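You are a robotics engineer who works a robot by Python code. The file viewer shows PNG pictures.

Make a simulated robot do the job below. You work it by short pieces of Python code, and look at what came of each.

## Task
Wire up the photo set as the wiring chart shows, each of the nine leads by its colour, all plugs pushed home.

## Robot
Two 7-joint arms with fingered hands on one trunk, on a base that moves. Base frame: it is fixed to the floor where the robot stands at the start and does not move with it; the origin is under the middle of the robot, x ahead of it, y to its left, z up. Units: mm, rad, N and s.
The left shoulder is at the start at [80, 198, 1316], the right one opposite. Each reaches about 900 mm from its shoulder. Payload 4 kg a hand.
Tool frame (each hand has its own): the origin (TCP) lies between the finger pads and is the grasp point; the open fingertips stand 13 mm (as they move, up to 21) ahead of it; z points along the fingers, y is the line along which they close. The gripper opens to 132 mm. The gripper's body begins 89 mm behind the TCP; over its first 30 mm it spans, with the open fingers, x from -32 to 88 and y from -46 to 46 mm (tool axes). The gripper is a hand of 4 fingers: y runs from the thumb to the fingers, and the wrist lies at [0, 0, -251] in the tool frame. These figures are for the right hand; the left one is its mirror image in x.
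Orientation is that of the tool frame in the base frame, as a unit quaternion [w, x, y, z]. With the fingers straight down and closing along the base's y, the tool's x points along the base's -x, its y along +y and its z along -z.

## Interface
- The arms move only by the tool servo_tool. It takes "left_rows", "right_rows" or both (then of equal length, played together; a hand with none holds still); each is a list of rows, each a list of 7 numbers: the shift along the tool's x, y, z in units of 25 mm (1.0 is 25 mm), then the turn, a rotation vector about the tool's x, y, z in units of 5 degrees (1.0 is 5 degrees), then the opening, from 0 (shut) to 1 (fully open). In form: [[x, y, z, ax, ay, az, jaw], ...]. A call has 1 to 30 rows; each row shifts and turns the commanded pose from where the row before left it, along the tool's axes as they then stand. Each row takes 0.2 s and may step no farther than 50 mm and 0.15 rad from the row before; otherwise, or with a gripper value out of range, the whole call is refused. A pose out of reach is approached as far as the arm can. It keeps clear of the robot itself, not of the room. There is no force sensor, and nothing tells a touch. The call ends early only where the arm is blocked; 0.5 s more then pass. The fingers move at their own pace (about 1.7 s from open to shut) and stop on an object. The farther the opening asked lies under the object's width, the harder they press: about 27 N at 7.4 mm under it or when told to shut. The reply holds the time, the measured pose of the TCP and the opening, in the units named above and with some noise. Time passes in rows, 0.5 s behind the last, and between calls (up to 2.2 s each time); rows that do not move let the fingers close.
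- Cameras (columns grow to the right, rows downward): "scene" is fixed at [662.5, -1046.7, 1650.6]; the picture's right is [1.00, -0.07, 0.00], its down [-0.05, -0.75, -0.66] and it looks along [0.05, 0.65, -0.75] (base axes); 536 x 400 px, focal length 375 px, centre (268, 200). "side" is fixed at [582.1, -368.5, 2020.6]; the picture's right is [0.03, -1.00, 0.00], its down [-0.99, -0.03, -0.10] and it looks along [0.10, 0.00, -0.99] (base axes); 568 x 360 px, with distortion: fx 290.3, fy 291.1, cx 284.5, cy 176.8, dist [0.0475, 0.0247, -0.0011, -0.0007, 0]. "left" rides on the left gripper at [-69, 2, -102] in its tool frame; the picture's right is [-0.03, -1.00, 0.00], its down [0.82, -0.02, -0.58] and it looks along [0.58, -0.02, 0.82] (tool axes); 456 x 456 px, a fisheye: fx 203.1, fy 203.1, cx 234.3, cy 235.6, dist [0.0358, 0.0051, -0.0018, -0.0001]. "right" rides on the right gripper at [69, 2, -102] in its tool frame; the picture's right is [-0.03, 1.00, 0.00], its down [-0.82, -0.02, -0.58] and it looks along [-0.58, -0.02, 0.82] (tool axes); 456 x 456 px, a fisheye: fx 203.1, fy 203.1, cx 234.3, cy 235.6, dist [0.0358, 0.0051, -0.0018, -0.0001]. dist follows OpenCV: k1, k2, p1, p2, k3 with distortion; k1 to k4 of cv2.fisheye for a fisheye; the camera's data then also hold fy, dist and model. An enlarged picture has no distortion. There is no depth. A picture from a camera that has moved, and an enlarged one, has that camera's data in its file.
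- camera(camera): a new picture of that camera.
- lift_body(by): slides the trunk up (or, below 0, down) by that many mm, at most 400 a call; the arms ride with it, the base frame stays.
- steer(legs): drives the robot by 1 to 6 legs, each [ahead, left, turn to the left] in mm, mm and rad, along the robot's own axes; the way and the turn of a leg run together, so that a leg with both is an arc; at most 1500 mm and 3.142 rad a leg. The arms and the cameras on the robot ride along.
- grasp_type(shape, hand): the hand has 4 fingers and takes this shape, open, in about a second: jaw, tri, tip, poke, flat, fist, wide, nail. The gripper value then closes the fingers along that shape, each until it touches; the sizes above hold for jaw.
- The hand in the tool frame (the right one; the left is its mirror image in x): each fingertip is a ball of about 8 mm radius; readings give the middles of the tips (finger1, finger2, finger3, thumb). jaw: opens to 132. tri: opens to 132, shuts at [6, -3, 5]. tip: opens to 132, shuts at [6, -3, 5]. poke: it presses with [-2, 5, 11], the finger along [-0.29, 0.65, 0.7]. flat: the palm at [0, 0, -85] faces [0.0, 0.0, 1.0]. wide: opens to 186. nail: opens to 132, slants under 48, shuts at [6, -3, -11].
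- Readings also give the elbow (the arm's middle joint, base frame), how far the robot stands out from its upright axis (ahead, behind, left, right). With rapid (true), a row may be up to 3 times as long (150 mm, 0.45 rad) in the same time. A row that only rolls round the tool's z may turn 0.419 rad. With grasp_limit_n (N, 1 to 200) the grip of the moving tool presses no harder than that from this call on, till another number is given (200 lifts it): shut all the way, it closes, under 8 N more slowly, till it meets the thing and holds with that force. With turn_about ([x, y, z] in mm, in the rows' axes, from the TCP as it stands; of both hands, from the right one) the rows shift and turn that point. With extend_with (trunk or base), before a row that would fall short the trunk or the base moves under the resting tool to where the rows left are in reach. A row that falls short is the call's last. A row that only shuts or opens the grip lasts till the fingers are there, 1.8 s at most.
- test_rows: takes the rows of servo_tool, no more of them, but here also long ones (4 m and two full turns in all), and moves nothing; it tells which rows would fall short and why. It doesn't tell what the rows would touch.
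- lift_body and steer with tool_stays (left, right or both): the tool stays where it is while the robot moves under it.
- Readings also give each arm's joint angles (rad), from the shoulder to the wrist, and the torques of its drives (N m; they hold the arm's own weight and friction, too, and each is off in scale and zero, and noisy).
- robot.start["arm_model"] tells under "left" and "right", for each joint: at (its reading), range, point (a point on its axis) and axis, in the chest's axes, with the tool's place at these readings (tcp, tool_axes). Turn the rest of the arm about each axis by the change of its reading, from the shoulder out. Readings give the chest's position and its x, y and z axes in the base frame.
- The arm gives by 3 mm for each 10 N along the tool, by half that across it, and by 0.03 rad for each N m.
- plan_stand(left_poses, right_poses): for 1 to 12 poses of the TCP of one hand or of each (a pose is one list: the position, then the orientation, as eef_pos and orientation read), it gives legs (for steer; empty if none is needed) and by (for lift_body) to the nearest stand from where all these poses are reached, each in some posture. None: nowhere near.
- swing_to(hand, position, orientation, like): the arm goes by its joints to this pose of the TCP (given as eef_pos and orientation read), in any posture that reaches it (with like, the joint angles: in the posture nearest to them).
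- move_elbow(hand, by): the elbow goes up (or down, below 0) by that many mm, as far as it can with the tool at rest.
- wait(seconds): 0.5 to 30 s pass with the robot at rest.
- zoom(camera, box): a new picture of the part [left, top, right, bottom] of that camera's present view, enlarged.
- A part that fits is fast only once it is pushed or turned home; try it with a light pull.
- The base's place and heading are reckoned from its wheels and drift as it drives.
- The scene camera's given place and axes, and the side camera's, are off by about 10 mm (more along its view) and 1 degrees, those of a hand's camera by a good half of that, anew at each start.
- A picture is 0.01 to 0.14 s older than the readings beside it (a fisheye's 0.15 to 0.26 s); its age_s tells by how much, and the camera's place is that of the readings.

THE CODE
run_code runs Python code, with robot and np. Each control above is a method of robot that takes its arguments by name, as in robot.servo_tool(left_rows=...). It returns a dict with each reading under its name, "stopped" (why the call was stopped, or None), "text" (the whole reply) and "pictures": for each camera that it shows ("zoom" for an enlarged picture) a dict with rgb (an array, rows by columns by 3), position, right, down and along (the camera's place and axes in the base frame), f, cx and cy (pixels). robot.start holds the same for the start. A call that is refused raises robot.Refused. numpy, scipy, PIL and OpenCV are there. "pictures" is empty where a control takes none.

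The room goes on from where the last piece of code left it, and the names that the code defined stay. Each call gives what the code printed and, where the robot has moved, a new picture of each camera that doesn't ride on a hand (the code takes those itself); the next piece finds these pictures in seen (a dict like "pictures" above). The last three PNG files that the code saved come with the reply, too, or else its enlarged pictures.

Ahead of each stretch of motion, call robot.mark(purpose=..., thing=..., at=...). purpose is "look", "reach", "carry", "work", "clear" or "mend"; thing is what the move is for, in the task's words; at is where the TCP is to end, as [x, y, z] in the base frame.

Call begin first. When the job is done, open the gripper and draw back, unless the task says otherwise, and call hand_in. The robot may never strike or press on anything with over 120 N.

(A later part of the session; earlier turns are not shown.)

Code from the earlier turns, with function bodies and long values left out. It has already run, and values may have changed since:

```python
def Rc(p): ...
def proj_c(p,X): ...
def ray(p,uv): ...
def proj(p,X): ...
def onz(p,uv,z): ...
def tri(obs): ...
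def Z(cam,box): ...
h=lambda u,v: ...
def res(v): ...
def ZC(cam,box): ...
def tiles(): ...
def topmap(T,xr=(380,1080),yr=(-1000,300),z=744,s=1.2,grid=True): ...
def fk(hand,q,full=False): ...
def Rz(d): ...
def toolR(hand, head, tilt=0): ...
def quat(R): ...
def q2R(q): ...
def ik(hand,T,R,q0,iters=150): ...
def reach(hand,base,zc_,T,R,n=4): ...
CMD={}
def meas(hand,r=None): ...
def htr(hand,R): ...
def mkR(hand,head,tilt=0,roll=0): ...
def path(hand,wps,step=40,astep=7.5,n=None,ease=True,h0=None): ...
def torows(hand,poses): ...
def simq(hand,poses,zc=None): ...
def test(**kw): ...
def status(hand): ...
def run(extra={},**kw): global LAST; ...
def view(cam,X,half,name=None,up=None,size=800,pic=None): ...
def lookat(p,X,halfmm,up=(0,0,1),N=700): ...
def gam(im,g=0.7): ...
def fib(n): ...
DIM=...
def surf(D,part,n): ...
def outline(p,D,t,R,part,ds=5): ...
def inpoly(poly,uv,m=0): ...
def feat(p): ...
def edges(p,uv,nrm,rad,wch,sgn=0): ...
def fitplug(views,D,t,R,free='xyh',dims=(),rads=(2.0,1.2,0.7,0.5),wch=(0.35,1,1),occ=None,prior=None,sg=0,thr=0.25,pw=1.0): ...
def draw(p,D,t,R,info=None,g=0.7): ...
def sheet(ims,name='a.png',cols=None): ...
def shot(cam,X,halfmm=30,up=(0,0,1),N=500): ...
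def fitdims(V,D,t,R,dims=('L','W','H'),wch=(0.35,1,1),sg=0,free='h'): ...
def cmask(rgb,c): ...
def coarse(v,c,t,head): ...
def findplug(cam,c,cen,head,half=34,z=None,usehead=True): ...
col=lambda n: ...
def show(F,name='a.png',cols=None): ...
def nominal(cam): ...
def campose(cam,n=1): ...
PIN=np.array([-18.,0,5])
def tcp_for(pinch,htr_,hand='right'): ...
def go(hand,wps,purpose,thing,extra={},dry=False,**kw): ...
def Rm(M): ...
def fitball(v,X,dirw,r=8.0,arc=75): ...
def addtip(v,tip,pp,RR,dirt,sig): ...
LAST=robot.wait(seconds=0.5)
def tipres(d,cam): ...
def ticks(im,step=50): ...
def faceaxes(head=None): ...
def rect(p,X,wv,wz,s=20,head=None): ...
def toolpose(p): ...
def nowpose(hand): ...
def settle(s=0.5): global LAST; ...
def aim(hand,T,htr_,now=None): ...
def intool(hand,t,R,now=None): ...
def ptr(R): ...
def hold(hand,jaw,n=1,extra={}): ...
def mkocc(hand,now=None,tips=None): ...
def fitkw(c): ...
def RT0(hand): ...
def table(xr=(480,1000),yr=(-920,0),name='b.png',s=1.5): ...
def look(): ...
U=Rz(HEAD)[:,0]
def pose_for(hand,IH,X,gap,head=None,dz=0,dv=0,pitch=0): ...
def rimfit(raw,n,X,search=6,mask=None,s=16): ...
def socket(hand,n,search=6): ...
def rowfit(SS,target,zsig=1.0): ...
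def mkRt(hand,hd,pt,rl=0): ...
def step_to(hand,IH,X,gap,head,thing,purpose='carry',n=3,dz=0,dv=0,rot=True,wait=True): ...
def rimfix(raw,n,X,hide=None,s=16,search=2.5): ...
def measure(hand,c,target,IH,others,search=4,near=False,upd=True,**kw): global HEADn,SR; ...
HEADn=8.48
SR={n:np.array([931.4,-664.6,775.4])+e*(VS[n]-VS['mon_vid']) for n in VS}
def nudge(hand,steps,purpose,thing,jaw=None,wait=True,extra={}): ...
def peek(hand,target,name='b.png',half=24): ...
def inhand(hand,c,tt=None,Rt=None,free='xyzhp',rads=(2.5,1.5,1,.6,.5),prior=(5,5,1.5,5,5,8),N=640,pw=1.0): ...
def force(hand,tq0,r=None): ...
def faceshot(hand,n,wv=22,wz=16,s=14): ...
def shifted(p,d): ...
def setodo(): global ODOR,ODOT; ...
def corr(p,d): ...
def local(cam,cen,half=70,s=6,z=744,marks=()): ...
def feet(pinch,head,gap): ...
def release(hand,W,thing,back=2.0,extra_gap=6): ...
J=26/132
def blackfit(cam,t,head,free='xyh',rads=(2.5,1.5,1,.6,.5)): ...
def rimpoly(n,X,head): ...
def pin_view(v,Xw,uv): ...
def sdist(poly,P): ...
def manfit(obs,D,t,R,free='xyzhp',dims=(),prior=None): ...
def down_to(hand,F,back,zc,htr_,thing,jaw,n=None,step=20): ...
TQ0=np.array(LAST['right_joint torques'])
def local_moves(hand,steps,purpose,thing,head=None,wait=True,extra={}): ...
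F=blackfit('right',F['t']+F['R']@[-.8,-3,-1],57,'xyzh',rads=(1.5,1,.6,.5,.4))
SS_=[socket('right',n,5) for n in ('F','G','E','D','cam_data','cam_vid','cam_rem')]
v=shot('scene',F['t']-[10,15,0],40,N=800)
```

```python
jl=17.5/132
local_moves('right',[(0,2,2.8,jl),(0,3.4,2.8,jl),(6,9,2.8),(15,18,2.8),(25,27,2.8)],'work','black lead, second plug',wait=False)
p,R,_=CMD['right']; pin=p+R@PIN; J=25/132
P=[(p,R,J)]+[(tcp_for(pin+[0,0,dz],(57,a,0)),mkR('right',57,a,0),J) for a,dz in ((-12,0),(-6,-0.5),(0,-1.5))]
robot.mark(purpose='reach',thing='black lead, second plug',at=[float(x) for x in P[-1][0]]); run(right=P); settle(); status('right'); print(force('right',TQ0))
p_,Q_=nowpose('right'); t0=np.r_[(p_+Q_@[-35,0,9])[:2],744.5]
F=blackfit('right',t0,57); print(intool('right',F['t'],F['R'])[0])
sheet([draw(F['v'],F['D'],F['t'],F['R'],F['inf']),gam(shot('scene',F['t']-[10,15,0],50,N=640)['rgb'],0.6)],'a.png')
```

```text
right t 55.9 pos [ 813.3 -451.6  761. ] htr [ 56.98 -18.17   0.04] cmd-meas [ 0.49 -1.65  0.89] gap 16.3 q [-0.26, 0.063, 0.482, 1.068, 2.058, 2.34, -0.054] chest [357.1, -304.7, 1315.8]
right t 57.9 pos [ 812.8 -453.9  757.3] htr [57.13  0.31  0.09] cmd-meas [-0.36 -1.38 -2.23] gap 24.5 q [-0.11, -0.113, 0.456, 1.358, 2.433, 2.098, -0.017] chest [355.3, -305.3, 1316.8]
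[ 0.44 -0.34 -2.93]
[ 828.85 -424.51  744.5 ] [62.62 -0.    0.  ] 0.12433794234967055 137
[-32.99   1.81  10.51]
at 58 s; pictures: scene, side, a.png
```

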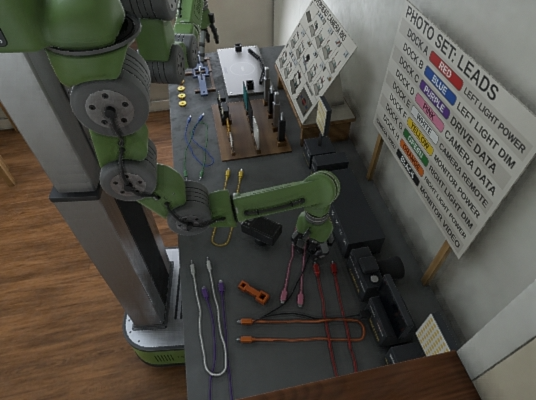

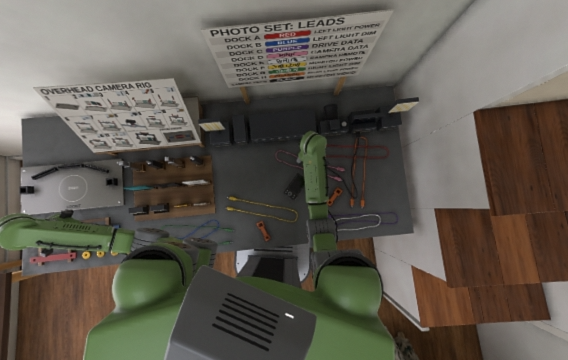

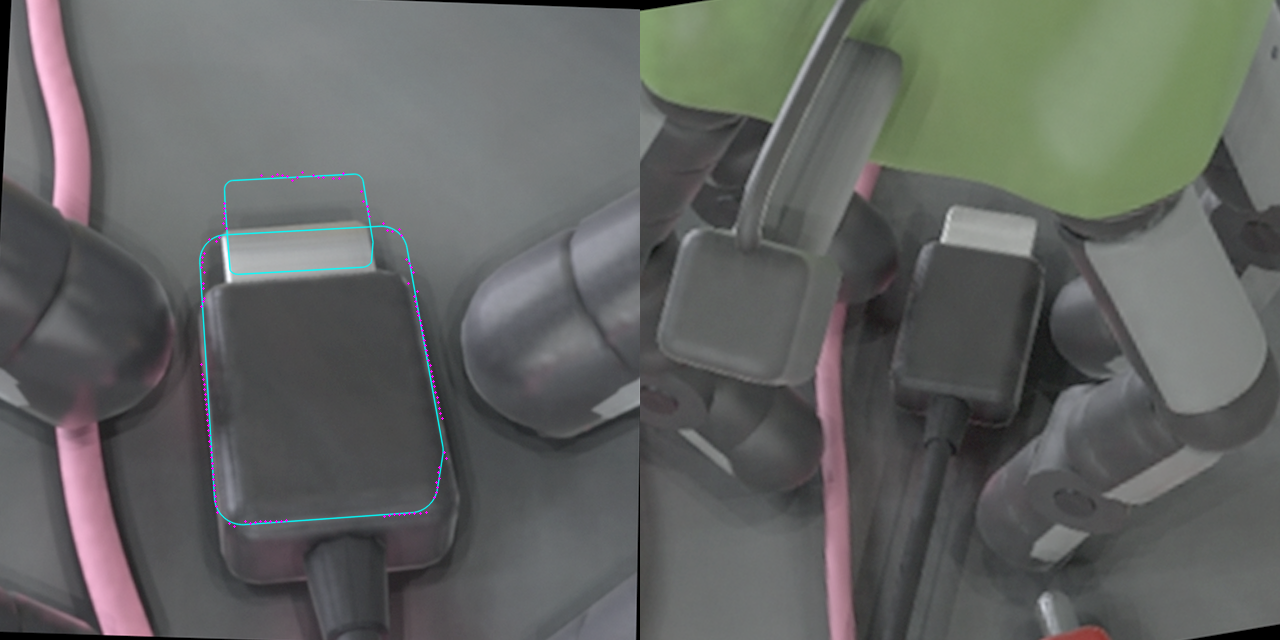

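```python
F=blackfit('right',F['t']+F['R']@[-7,0,0],62.6,rads=(1.5,1,.6,.5)); print(intool('right',F['t'],F['R'])[0]); im0=draw(F['v'],F['D'],F['t'],F['R'],F['inf'])
hd=F['head']; now=nowpose('right'); M=F['R']
def cp(off,zc,jaw):
    T,A_=aim('right',tcp_for(np.r_[(F['t']+M@np.r_[off,0])[:2],zc],(hd,0,0)),(hd,0,0),now); return (T,mkR('right',*A_),jaw)
J=24/132
P=[cp([-13,-1],755,J),cp([-15,-7],754.5,J),cp([-15,-7.5],747.5,J)]
print([x[0]-CMD['right'][0] for x in P])
robot.mark(purpose='reach',thing='black lead, second plug',at=[float(x) for x in P[-1][0]]); run(right=P); settle(); status('right'); print(force('right',TQ0))
F=blackfit('right',F['t']+M@[0,-4.5,0],hd,rads=(2.5,1.5,1,.6,.5)); print(intool('right',F['t'],F['R'])[0])
sheet([im0,draw(F['v'],F['D'],F['t'],F['R'],F['inf']),gam(shot('scene',F['t']-[10,15,0],50,N=640)['rgb'],0.6)],'a.png')
```

```text
[ 825.68 -429.42  744.5 ] [64.54 -0.    0.  ] 0.12851379483128578 175
[-27.15   1.8   10.5 ]
[array([ 0.78, -4.6 ,  5.07]), array([ 5.34, -8.98,  4.57]), array([ 5.79, -9.2 , -2.43])]
right t 59.4 pos [ 820.6 -463.5  756.4] htr [64.27 -0.41 -0.01] cmd-meas [-2.37 -0.98 -3.76] gap 24.3 q [-0.096, -0.093, 0.461, 1.321, 2.426, 2.089, -0.155] chest [355.5, -305.1, 1317.3]
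[ 2.38  2.4  -7.84]
[ 832.47 -432.85  744.5 ] [62.03 -0.    0.  ] 0.11083467977671292 152
[-31.     1.72  10.52]
at 59 s; pictures: scene, side, a.png
```

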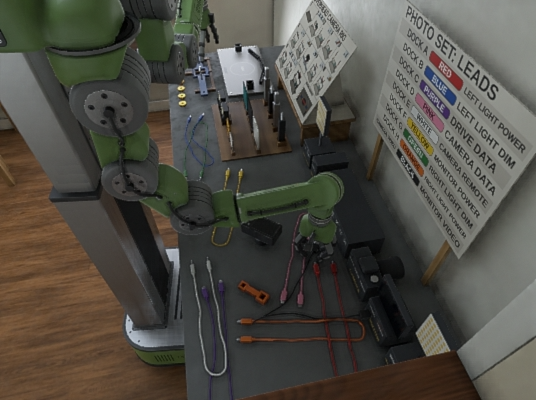

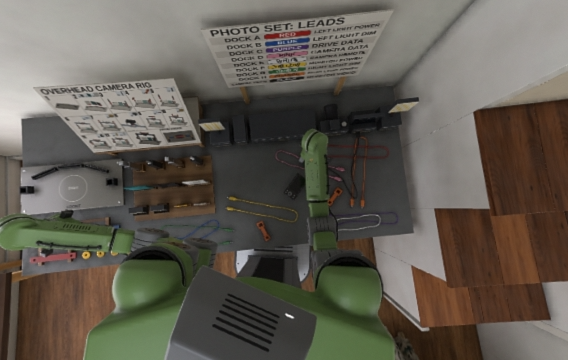

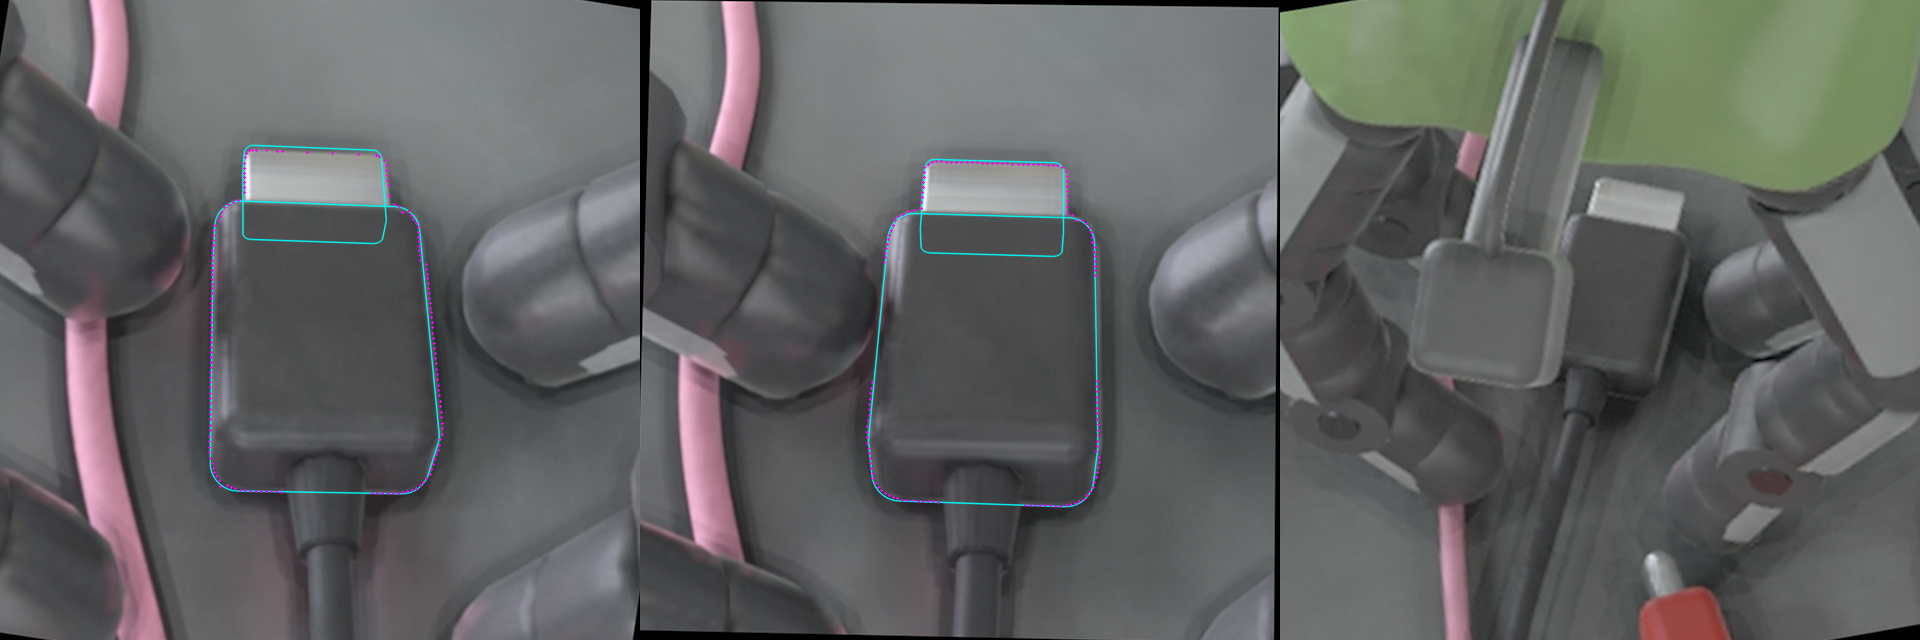

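```python
F2=blackfit('right',F['t'],F['head'],'xyzh',rads=(.8,.6,.5,.4)); print(intool('right',F2['t']+F2['R']@[-17,0,0],F2['R'])[0])
hd=62.5; now=nowpose('right'); M=Rz(hd); F=F2
def cp(off,zc,jaw,tilt=0):
    T,A_=aim('right',tcp_for(np.r_[(F['t']+M@np.r_[off,0])[:2],zc],(hd,tilt,0)),(hd,tilt,0),now); return (T,mkR('right',*A_),jaw)
# the aim keeps the present press (3 mm) in its offset
P=[cp([-15,-1.5],754,J,-3),cp([-17,-1],753,J,-5),cp([-17,-1],750.3,J,-5)]
print([x[0]-CMD['right'][0] for x in P])
robot.mark(purpose='reach',thing='black lead, second plug',at=[float(x) for x in P[-1][0]]); run(right=P); settle(); status('right'); print(force('right',TQ0))
F=blackfit('right',F['t'],hd,'xyzh',rads=(1.5,1,.6,.5,.4)); print(intool('right',F['t']+F['R']@[-17,0,0],F['R'])[0])
sheet([draw(F['v'],F['D'],F['t'],F['R'],F['inf']),gam(shot('scene',F['t']-[10,15,0],50,N=640)['rgb'],0.6)],'a.png')
```

```text
[ 832.65 -432.52  743.82] [62.22 -0.    0.  ] 0.0829845786017365 152
[-14.4    2.32  11.3 ]
[array([-1.7 , -0.76,  4.73]), array([-2.97, -2.11,  4.35]), array([-2.97, -2.11,  1.65])]
right t 60.9 pos [ 815.7 -463.9  757. ] htr [62.72 -4.86 -0.26] cmd-meas [-0.44 -2.68 -2.72] gap 24.1 q [-0.134, -0.08, 0.473, 1.293, 2.33, 2.143, -0.131] chest [356.7, -304.9, 1316.4]
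[-1.6   0.01 -1.7 ]
[ 830.84 -435.21  747.31] [61.7 -0.   0. ] 0.06025379378749814 175
[-16.91  -0.07   7.04]
at 61 s; pictures: scene, side, a.png
```

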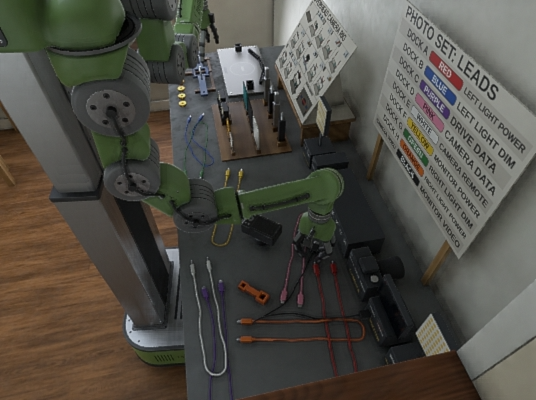

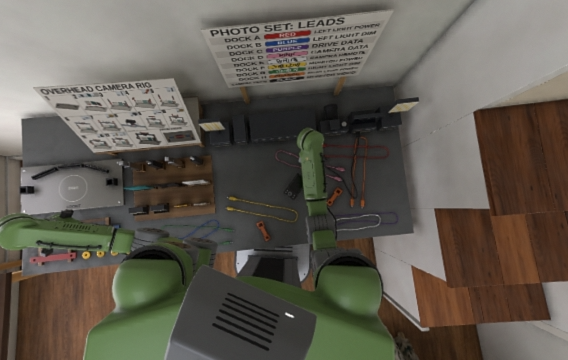

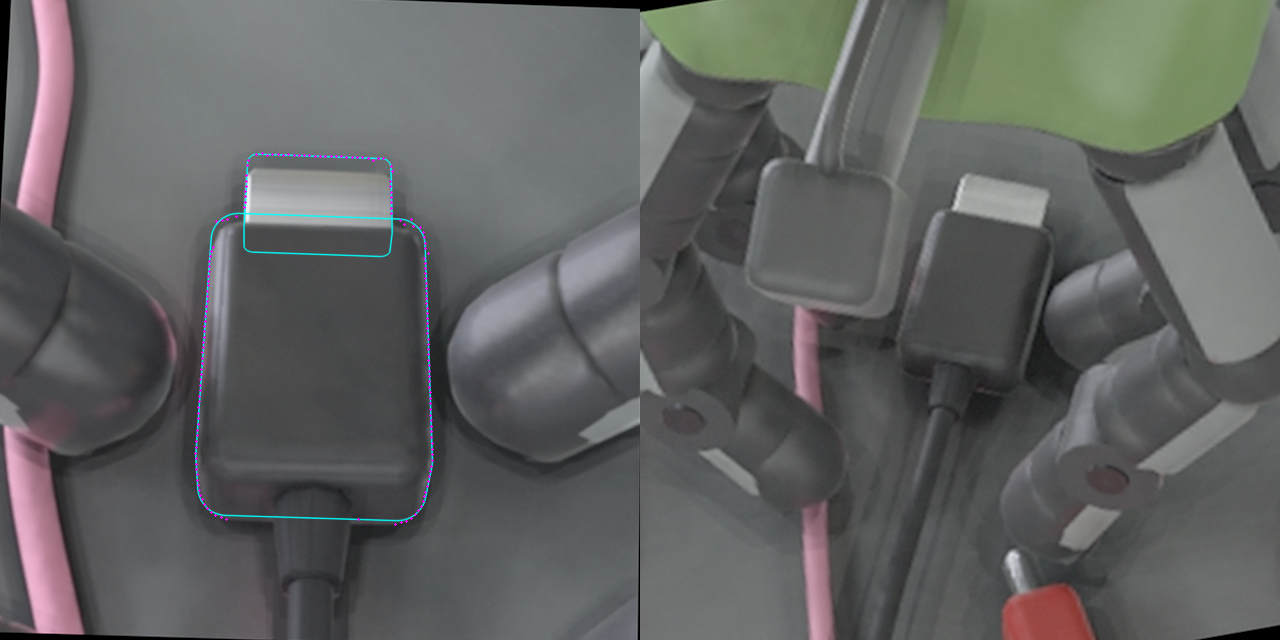

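```python
local_moves('right',[(0,-1,1,20.5/132),(0,-3.5,1),(0,-3.5,-3)],'reach','black lead, second plug'); print(force('right',TQ0),LAST['right_fingertips'])
v=shot('right',F['t']+F['R']@[-10,-3,-2],30,F['R'][:,0],N=640)
sheet([gam(v['rgb'],0.6),gam(shot('scene',F['t']-[10,15,0],50,N=640)['rgb'],0.6)],'a.png')
```

```text
right t 62.5 pos [ 820.2 -466.3  755.1] htr [62.98 -4.25 -0.35] cmd-meas [-1.83 -1.89 -3.82] gap 21.2 q [-0.124, -0.066, 0.464, 1.283, 2.344, 2.126, -0.131] chest [353.6, -306.1, 1317.2]
[ 0.63  0.99 -9.14] [[17.5, 18.2, 4.3], [-17.8, 17.7, 5.6], [-17.7, -17.9, 5.0], [19.2, -18.0, 4.3]]
at 63 s; pictures: scene, side, a.png
```

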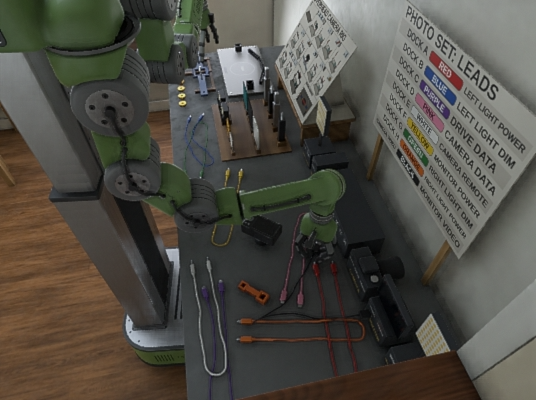

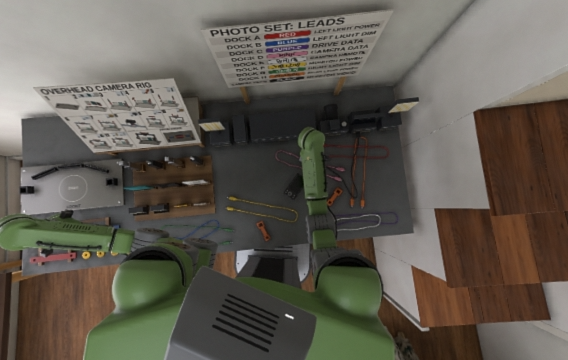

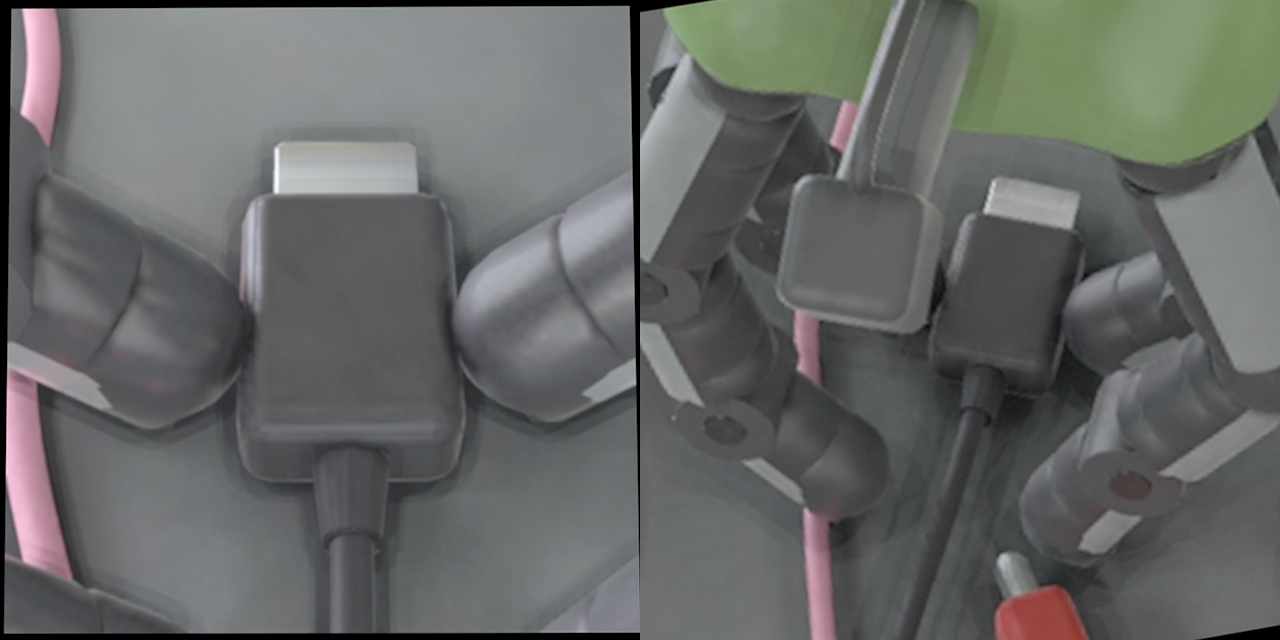

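```python
J=12/132
local_moves('right',[(0,0,1.5,J),(0,0,1.5,J)],'reach','black lead, second plug',wait=False)
local_moves('right',[(0,0,6),(0,0,16),(0,0,34)],'carry','black lead, second plug'); print(LAST['right_fingertips'])
IH=inhand('right','k',np.array([-35,0,8.]),mkRt('right',0,4.3)); show([IH],'a.png')
```

```text
right t 63.4 pos [ 821.6 -467.1  754. ] htr [62.81 -4.56 -0.44] cmd-meas [-3.23 -1.09 -1.22] gap 16.9 q [-0.126, -0.066, 0.463, 1.281, 2.34, 2.126, -0.127] chest [355.9, -304.6, 1316.2]
right t 65.0 pos [ 818.3 -466.6  787.5] htr [62.88 -4.96 -0.19] cmd-meas [ 0.07 -1.59 -0.72] gap 16.6 q [-0.129, -0.11, 0.559, 1.318, 2.243, 2.278, -0.227] chest [356.2, -304.7, 1316.2]
[[18.2, 2.7, 0.0], [-18.4, 14.3, 3.6], [-17.6, -14.5, 4.4], [18.5, -8.2, 0.6]]
in hand [-36.82  -0.52   8.58] hpr [-1.32  3.4   0.09] sd [0.36 0.06 0.45 0.25 0.64] rms 0.066 113
at 65 s; pictures: scene, side, a.png
```

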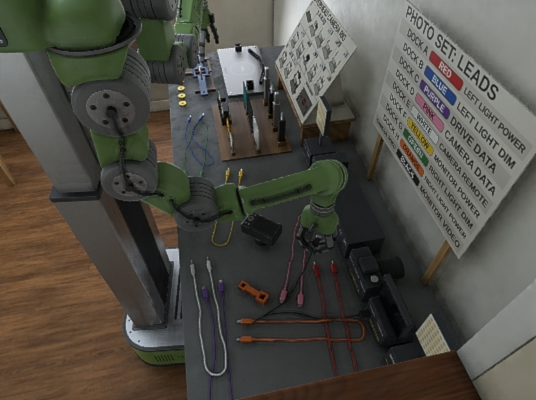

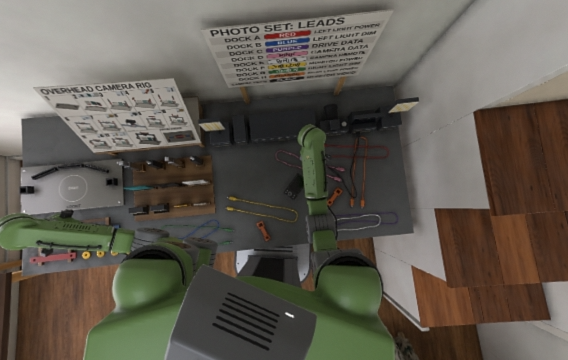

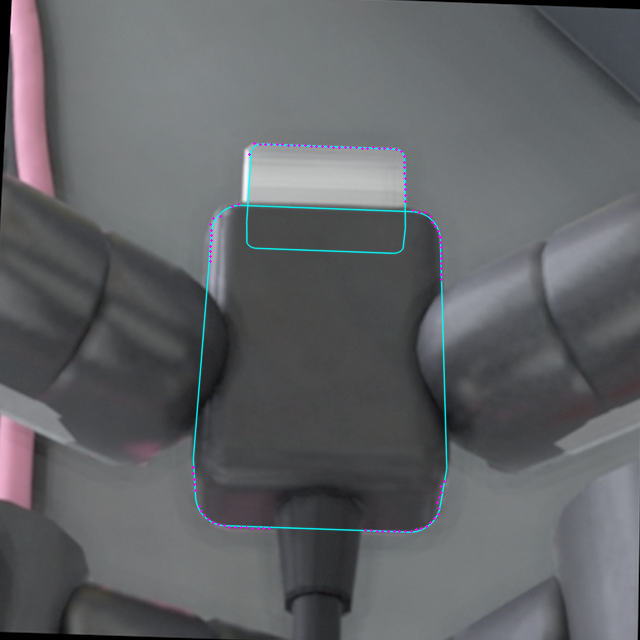

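```python
T,A_=pose_for('right',IH,SR['cam_vid'],22,HEADn); print(T,A_)
W=[(np.array([825,-500,880.]),(50,0),J),(np.array([800,-680,975.]),(15,12),J),(np.array([680,-810,1005.]),(-15,20),J),(np.array([745,-800,880.]),(-5,6),J),(T+[-22,-45,22],A_,J),(T,A_,J)]
if go('right',W,'carry','black lead, second plug',step=38):
    settle(); look()
    IH=measure('right','k','cam_vid',IH,['cam_data','cam_rem','mon_pow','r_dim','H','G','F','E'])
```

```text
[ 854.44 -608.26  786.46] [ 9.81 -3.4  -0.01]
right t 70.7 pos [ 856.6 -604.9  787.2] htr [ 9.63 -3.26 -0.42] cmd-meas [-2.16 -3.36 -0.74] gap 16.3 q [0.237, 0.154, 0.335, 1.26, 2.3, 2.258, 0.358] chest [356.4, -306.5, 1318.2]
in hand [-37.12  -0.57   8.66] hpr [-0.91  5.07  0.06] sd [0.36 0.08 0.46 0.29 0.7 ] rms 0.084 118
[('cam_vid', 0.94, [16.44, 6.9]), ('cam_data', 0.96, [10.72, 5.09]), ('r_dim', 0.96, [6.04, 5.88]), ('G', 0.97, [6.02, 5.89]), ('F', 0.87, [8.07, 7.91]), ('E', 0.94, [6.26, 5.9])]
row [ 922.33 -598.64  775.37] head 8.51 roll -0.03 sd [0.17 0.05 0.16 0.06 0.06] res [0.2, 0.6, 0.3, 0.2, 0.2, 0.1]
socket-tip (u,v,z) [20.35 -3.79 -1.36] plug hpr [ 0.29  1.77 -0.41] hand [ 9.66 -3.31 -0.43]
at 71 s; pictures: scene, side, b.png, c.png, a.png
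```

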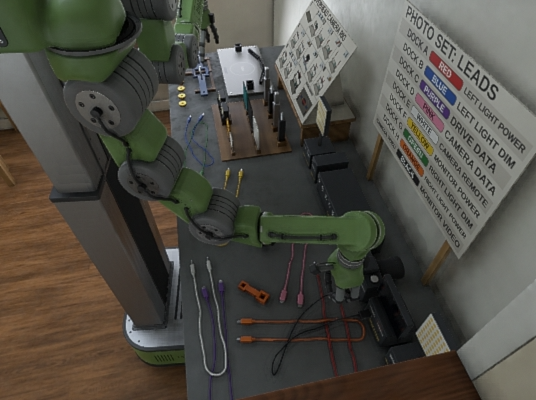

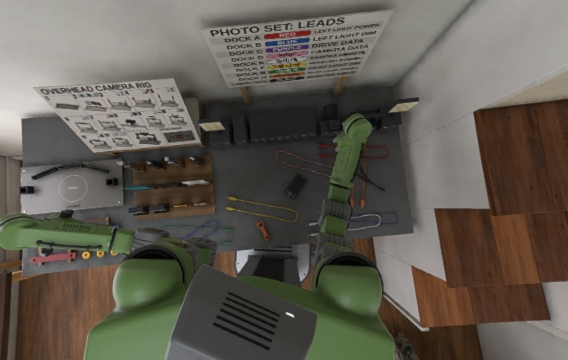

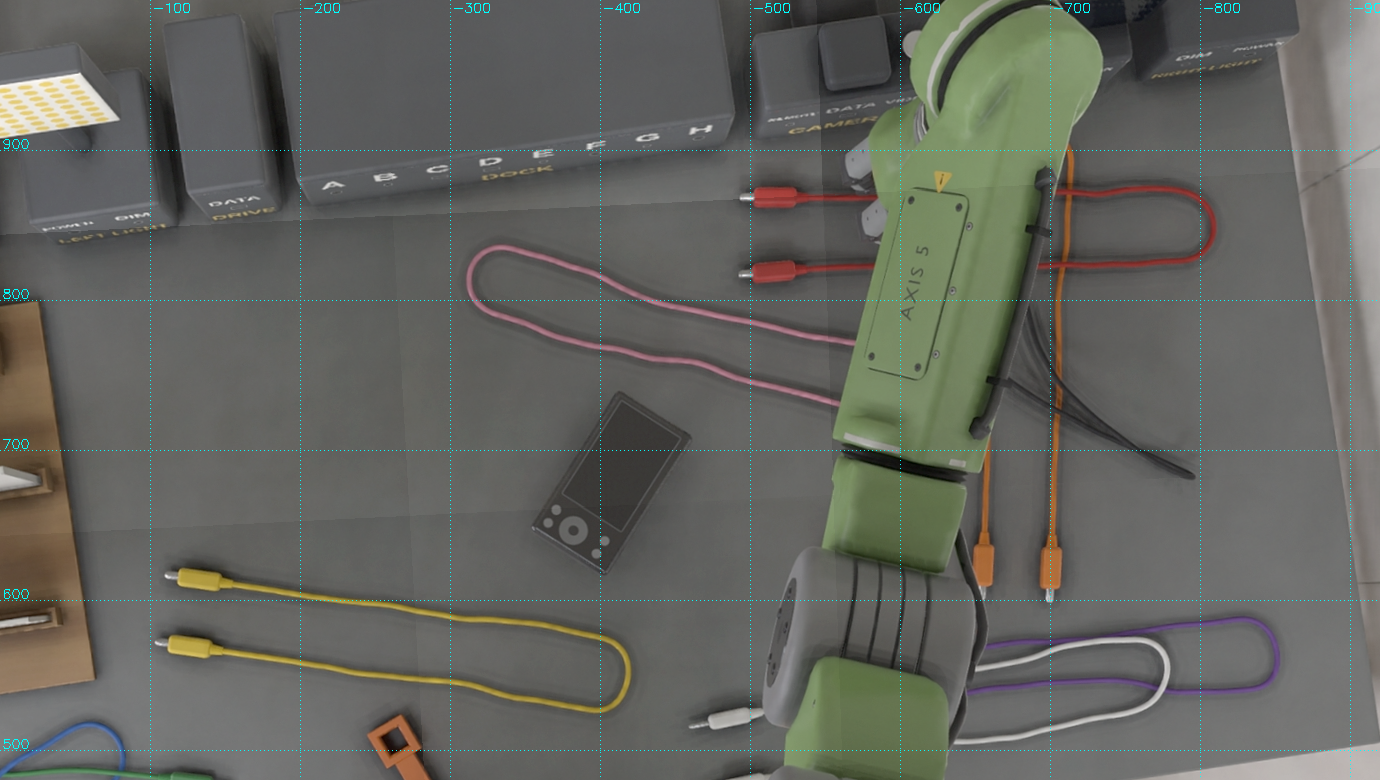

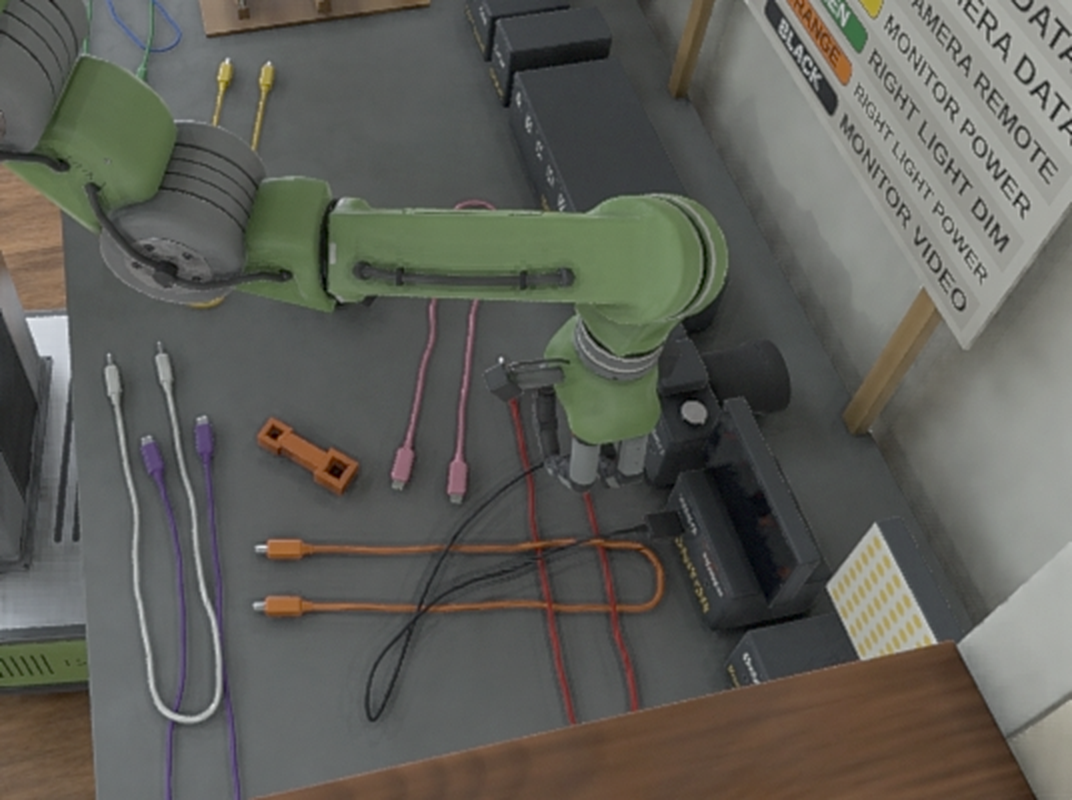

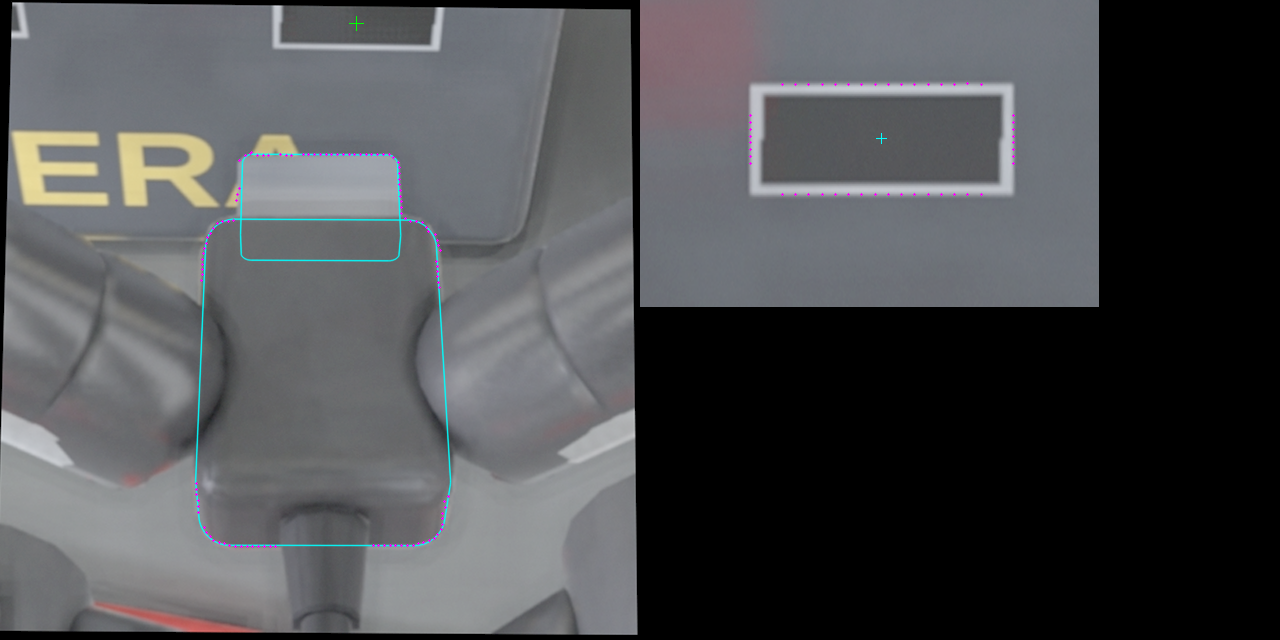

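```python
sheet([ticks(faceshot('right','mon_vid')),gam(shot('right',SR['mon_vid']-U*10,24,(0,0,1),N=600)['rgb'],0.5)],'b.png')
step_to('right',IH,SR['cam_vid'],5,HEADn,'black lead plug into CAMERA VIDEO')
IH=measure('right','k','cam_vid',IH,['cam_data','r_dim','H','G','F','E'],near=True)
```

```text
moved by [16.07 -1.29  0.04] to htr [ 9.56 -5.17  0.43]
in hand [-37.35  -0.37   8.92] hpr [-0.21  5.44  0.  ] sd [0.35 0.07 0.46 0.26 0.68] rms 0.07 117
[('cam_vid', 1, [16.74, 7.04]), ('r_dim', 0.95, [6.22, 6.02]), ('H', 0.97, [8.06, 8.01]), ('G', 0.96, [6.19, 6.01]), ('F', 0.83, [8.36, 8.18]), ('E', 0.89, [6.4, 6.03])]
row [ 921.23 -597.44  775.29] head 8.54 roll 0.07 sd [0.15 0.05 0.16 0.06 0.06] res [0.1, 0.3, 0.2, 0.1, 0.2, 0.1]
socket-tip (u,v,z) [ 5.39 -0.97  0.88] plug hpr [0.94 0.43 0.37] hand [ 9.73 -5.    0.39]
at 73 s; pictures: scene, side, b.png, a.png
```

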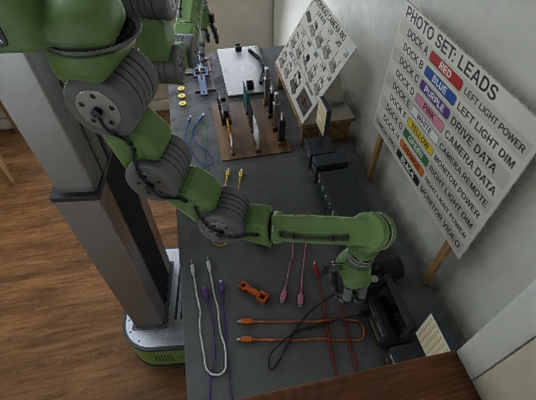

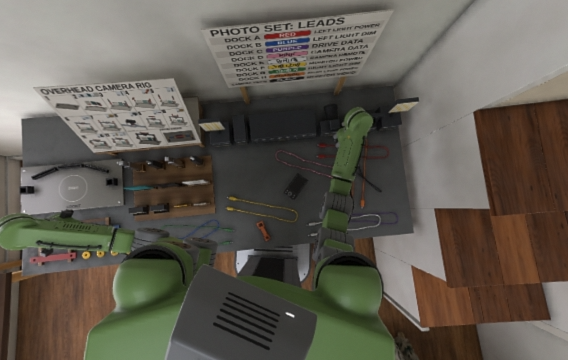

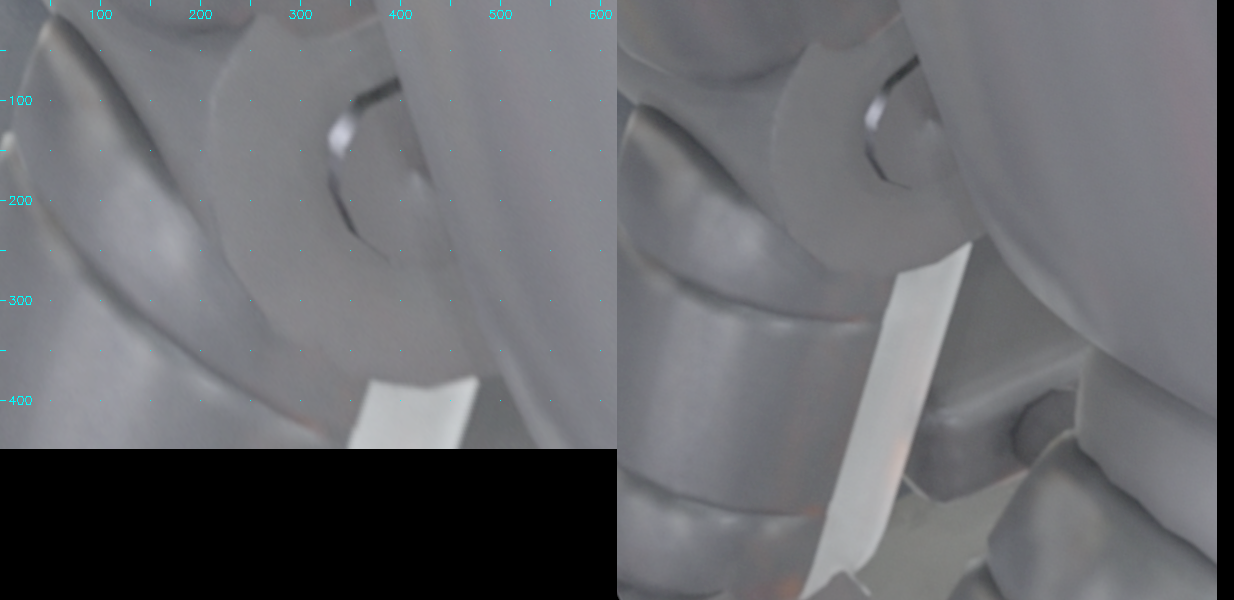

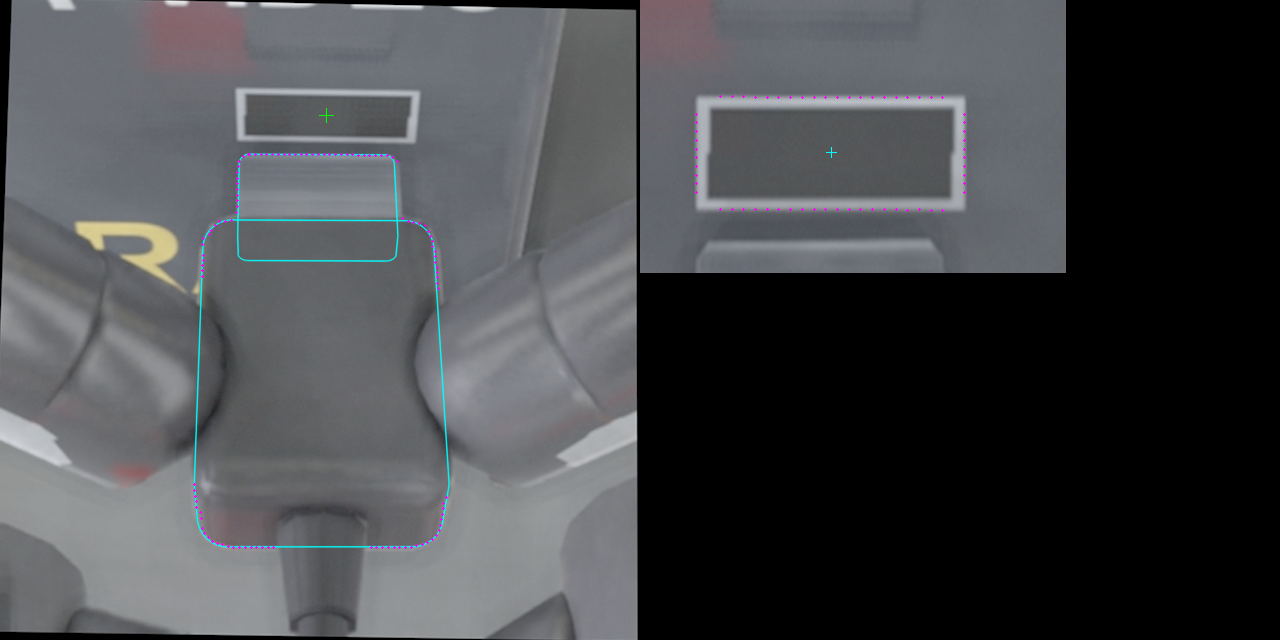

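```python
TQ0=np.array(LAST['right_joint torques'])
nudge('right',[(2.5,-1.1,.4),(5,-1.1,.4),(7,-1.1,.4),(9,-1.1,.4)],'work','black lead plug into CAMERA VIDEO'); print(force('right',TQ0))
sheet([ticks(faceshot('right','cam_vid'))],'a.png')
```

```text
right t 74.3 pos [ 880.3 -606.1  787.7] htr [ 9.67 -5.03  0.43] cmd-meas [-0.73 -3.2  -0.8 ] gap 16.3 q [0.23, 0.283, 0.286, 1.131, 2.318, 2.234, 0.382] chest [356.3, -306.4, 1318.2]
torq [-1.23, 15.43, 10.77, 5.1, 0.04, 0.08, -0.07] tips [[18.2, 2.7, 0.0], [-18.4, 14.3, 3.6], [-17.6, -14.5, 4.4], [18.5, -8.2, 0.6]]
[ 3.59 -0.05 -1.15]
at 74 s; pictures: scene, side, a.png
```

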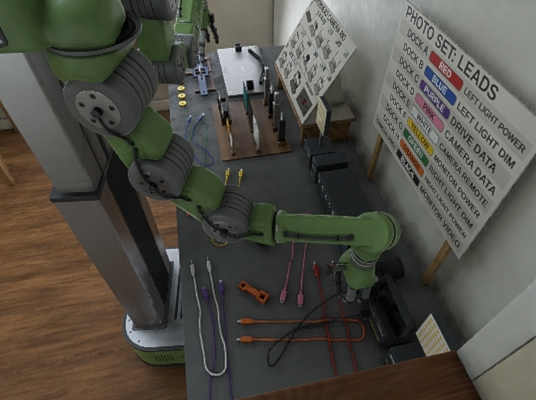

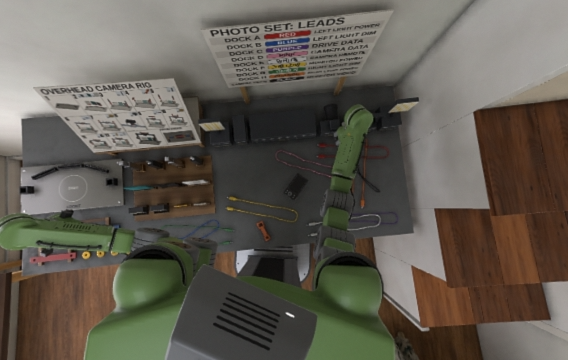

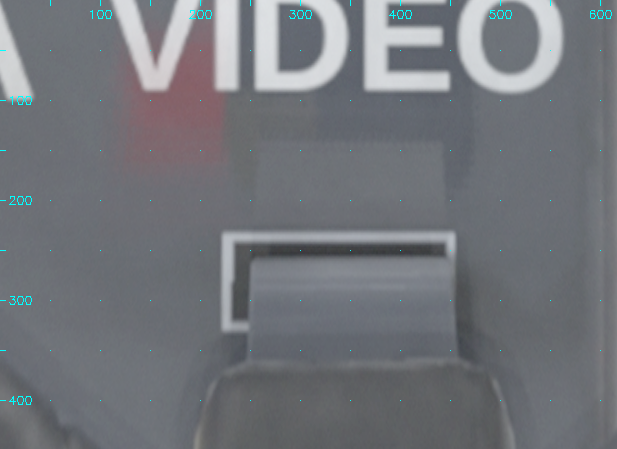

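```python
nudge('right',[(0,1.2,0),(1.5,1.2,0),(3,1.2,0)],'work','black lead plug into CAMERA VIDEO'); print(force('right',TQ0))
sheet([ticks(faceshot('right','cam_vid'))],'a.png')
```

```text
right t 76.1 pos [ 883.2 -603.7  785.8] htr [ 9.66 -5.03  0.31] cmd-meas [-0.84 -3.97  1.1 ] gap 11.7 q [0.223, 0.293, 0.279, 1.124, 2.325, 2.224, 0.396] chest [356.6, -306.5, 1318.2]
torq [-1.09, 13.06, 10.55, 4.78, 0.16, 0.37, -0.13] tips [[18.2, 14.6, 4.6], [-17.6, 16.0, 6.4], [-18.0, -15.5, 6.6], [19.5, -12.9, 5.4]]
[ 1.21  0.95 -0.84]
at 76 s; pictures: scene, side, a.png
```

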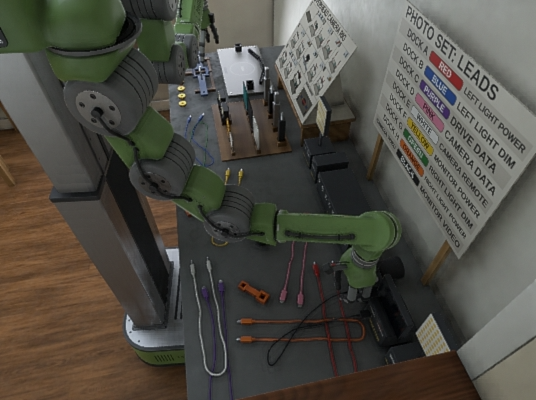

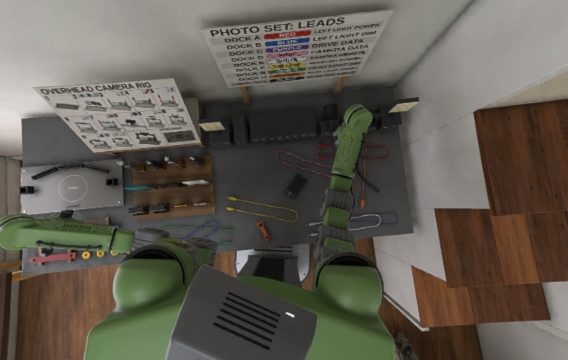

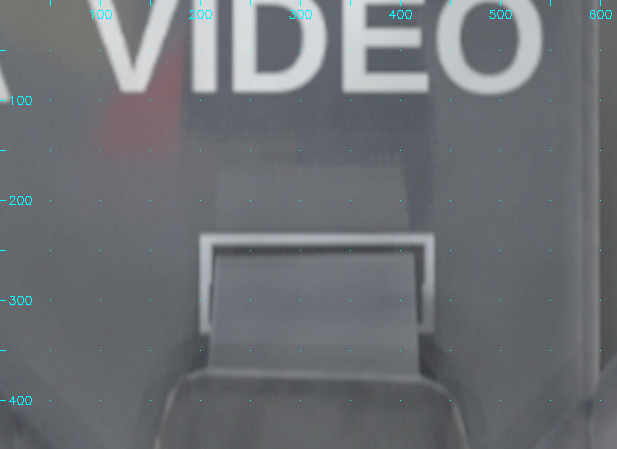

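```python
I0=dict(tt=np.array([-37.3,-0.3,10.2]),Rt=mkRt('right',0,10))
IH=measure('right','k','cam_vid',I0,['cam_data','r_dim','H','G','F','E'],near=True,rads=(2,1.2,.7,.5,.4))
peek('right','cam_vid')
```

```text
in hand [-35.14  -0.41  10.37] hpr [-2.17  0.82  0.25] sd [0.44 0.07 0.52 0.26 0.69] rms 0.1 104
[('cam_vid', 1, [16.69, 8.38]), ('r_dim', 0.94, [6.27, 6.02]), ('H', 0.97, [8.06, 8.02]), ('G', 0.95, [6.2, 6.0]), ('F', 0.82, [8.44, 8.2]), ('E', 0.87, [6.28, 5.97])]
row [ 920.77 -598.13  776.8 ] head 8.53 roll 0.01 sd [0.14 0.05 0.17 0.05 0.06] res [0.2, 0.5, 0.1, 0.2, 0.3, 0.2]
socket-tip (u,v,z) [-3.81 -0.73  3.48] plug hpr [-1.02 -4.15  0.37] hand [ 9.69 -4.96  0.31]
at 76 s; pictures: a.png, b.png
```

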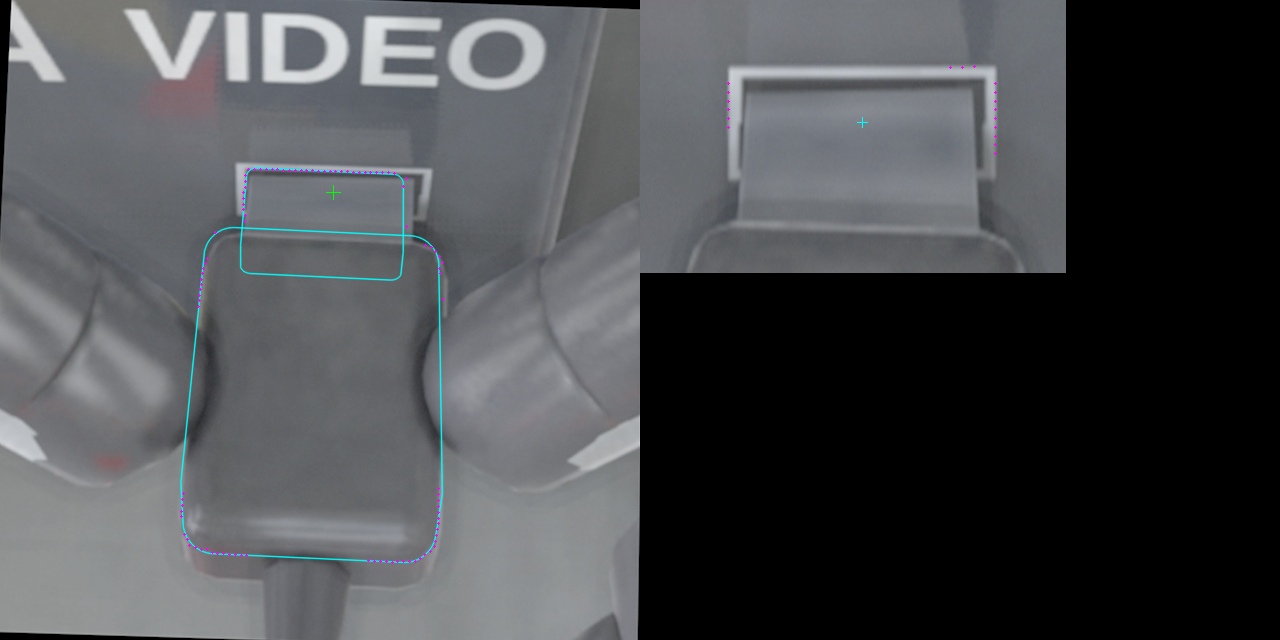

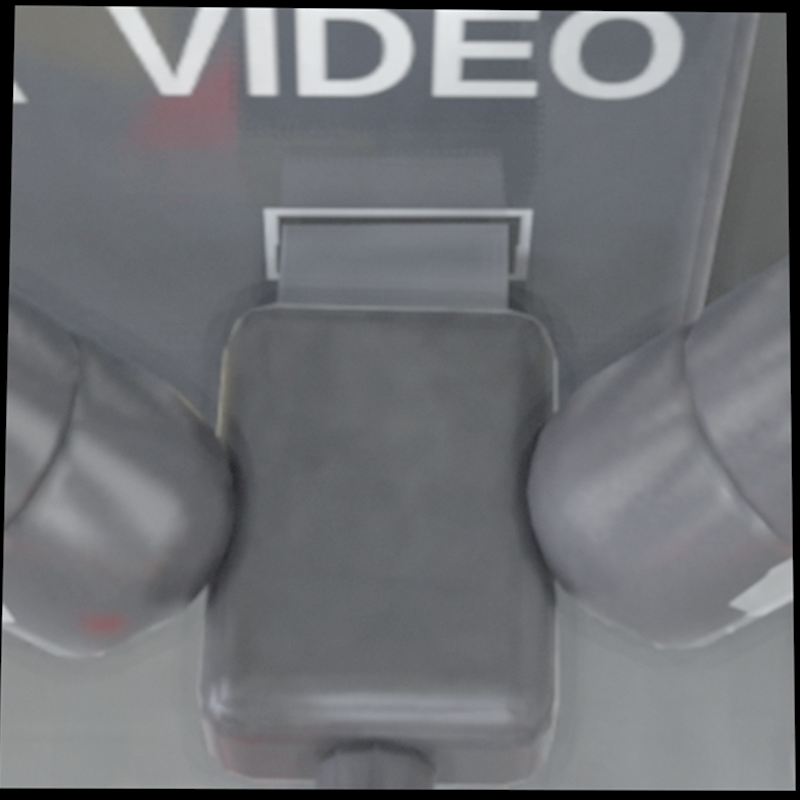

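```python
v=peek('right','cam_vid'); p_,Q_=nowpose('right')
ob=[(v,0,[(400,307),(280,308),(221,380),(201,700),(558,390),(557,700),(300,779),(480,781)]),(v,1,[(279,270),(508,270)])]
t,R,D,res_=manfit(ob,DIM['hdmi'],p_+Q_@[-36,0,10],Q_@mkRt('right',0,14),'xyzhp'); print(res_)
tt,Rt=intool('right',t,R); print(tt,ptr(RT0('right')@Rt),'world',ptr(R)-[HEADn,0,0],'tip',(SR['cam_vid']-t-R[:,0]*9)@Rz(HEADn),'pinch',(SR['cam_vid']-t+R[:,0]*18)@Rz(HEADn))
sheet([draw(v,D,t,R,g=0.5)],'a.png')
```

```text
[ 0.07 -0.25  0.15 -0.05  0.18 -0.13  0.07 -0.17  0.09  0.19 -0.02 -0.01  0.02 -0.03  0.05]
[-33.16  -0.76   8.33] [-2.97  8.86  0.59] world [-1.83  3.89  0.64] tip [-2.02 -0.21  0.02] pinch [24.91 -1.07  1.85]
at 76 s; pictures: b.png, a.png
```

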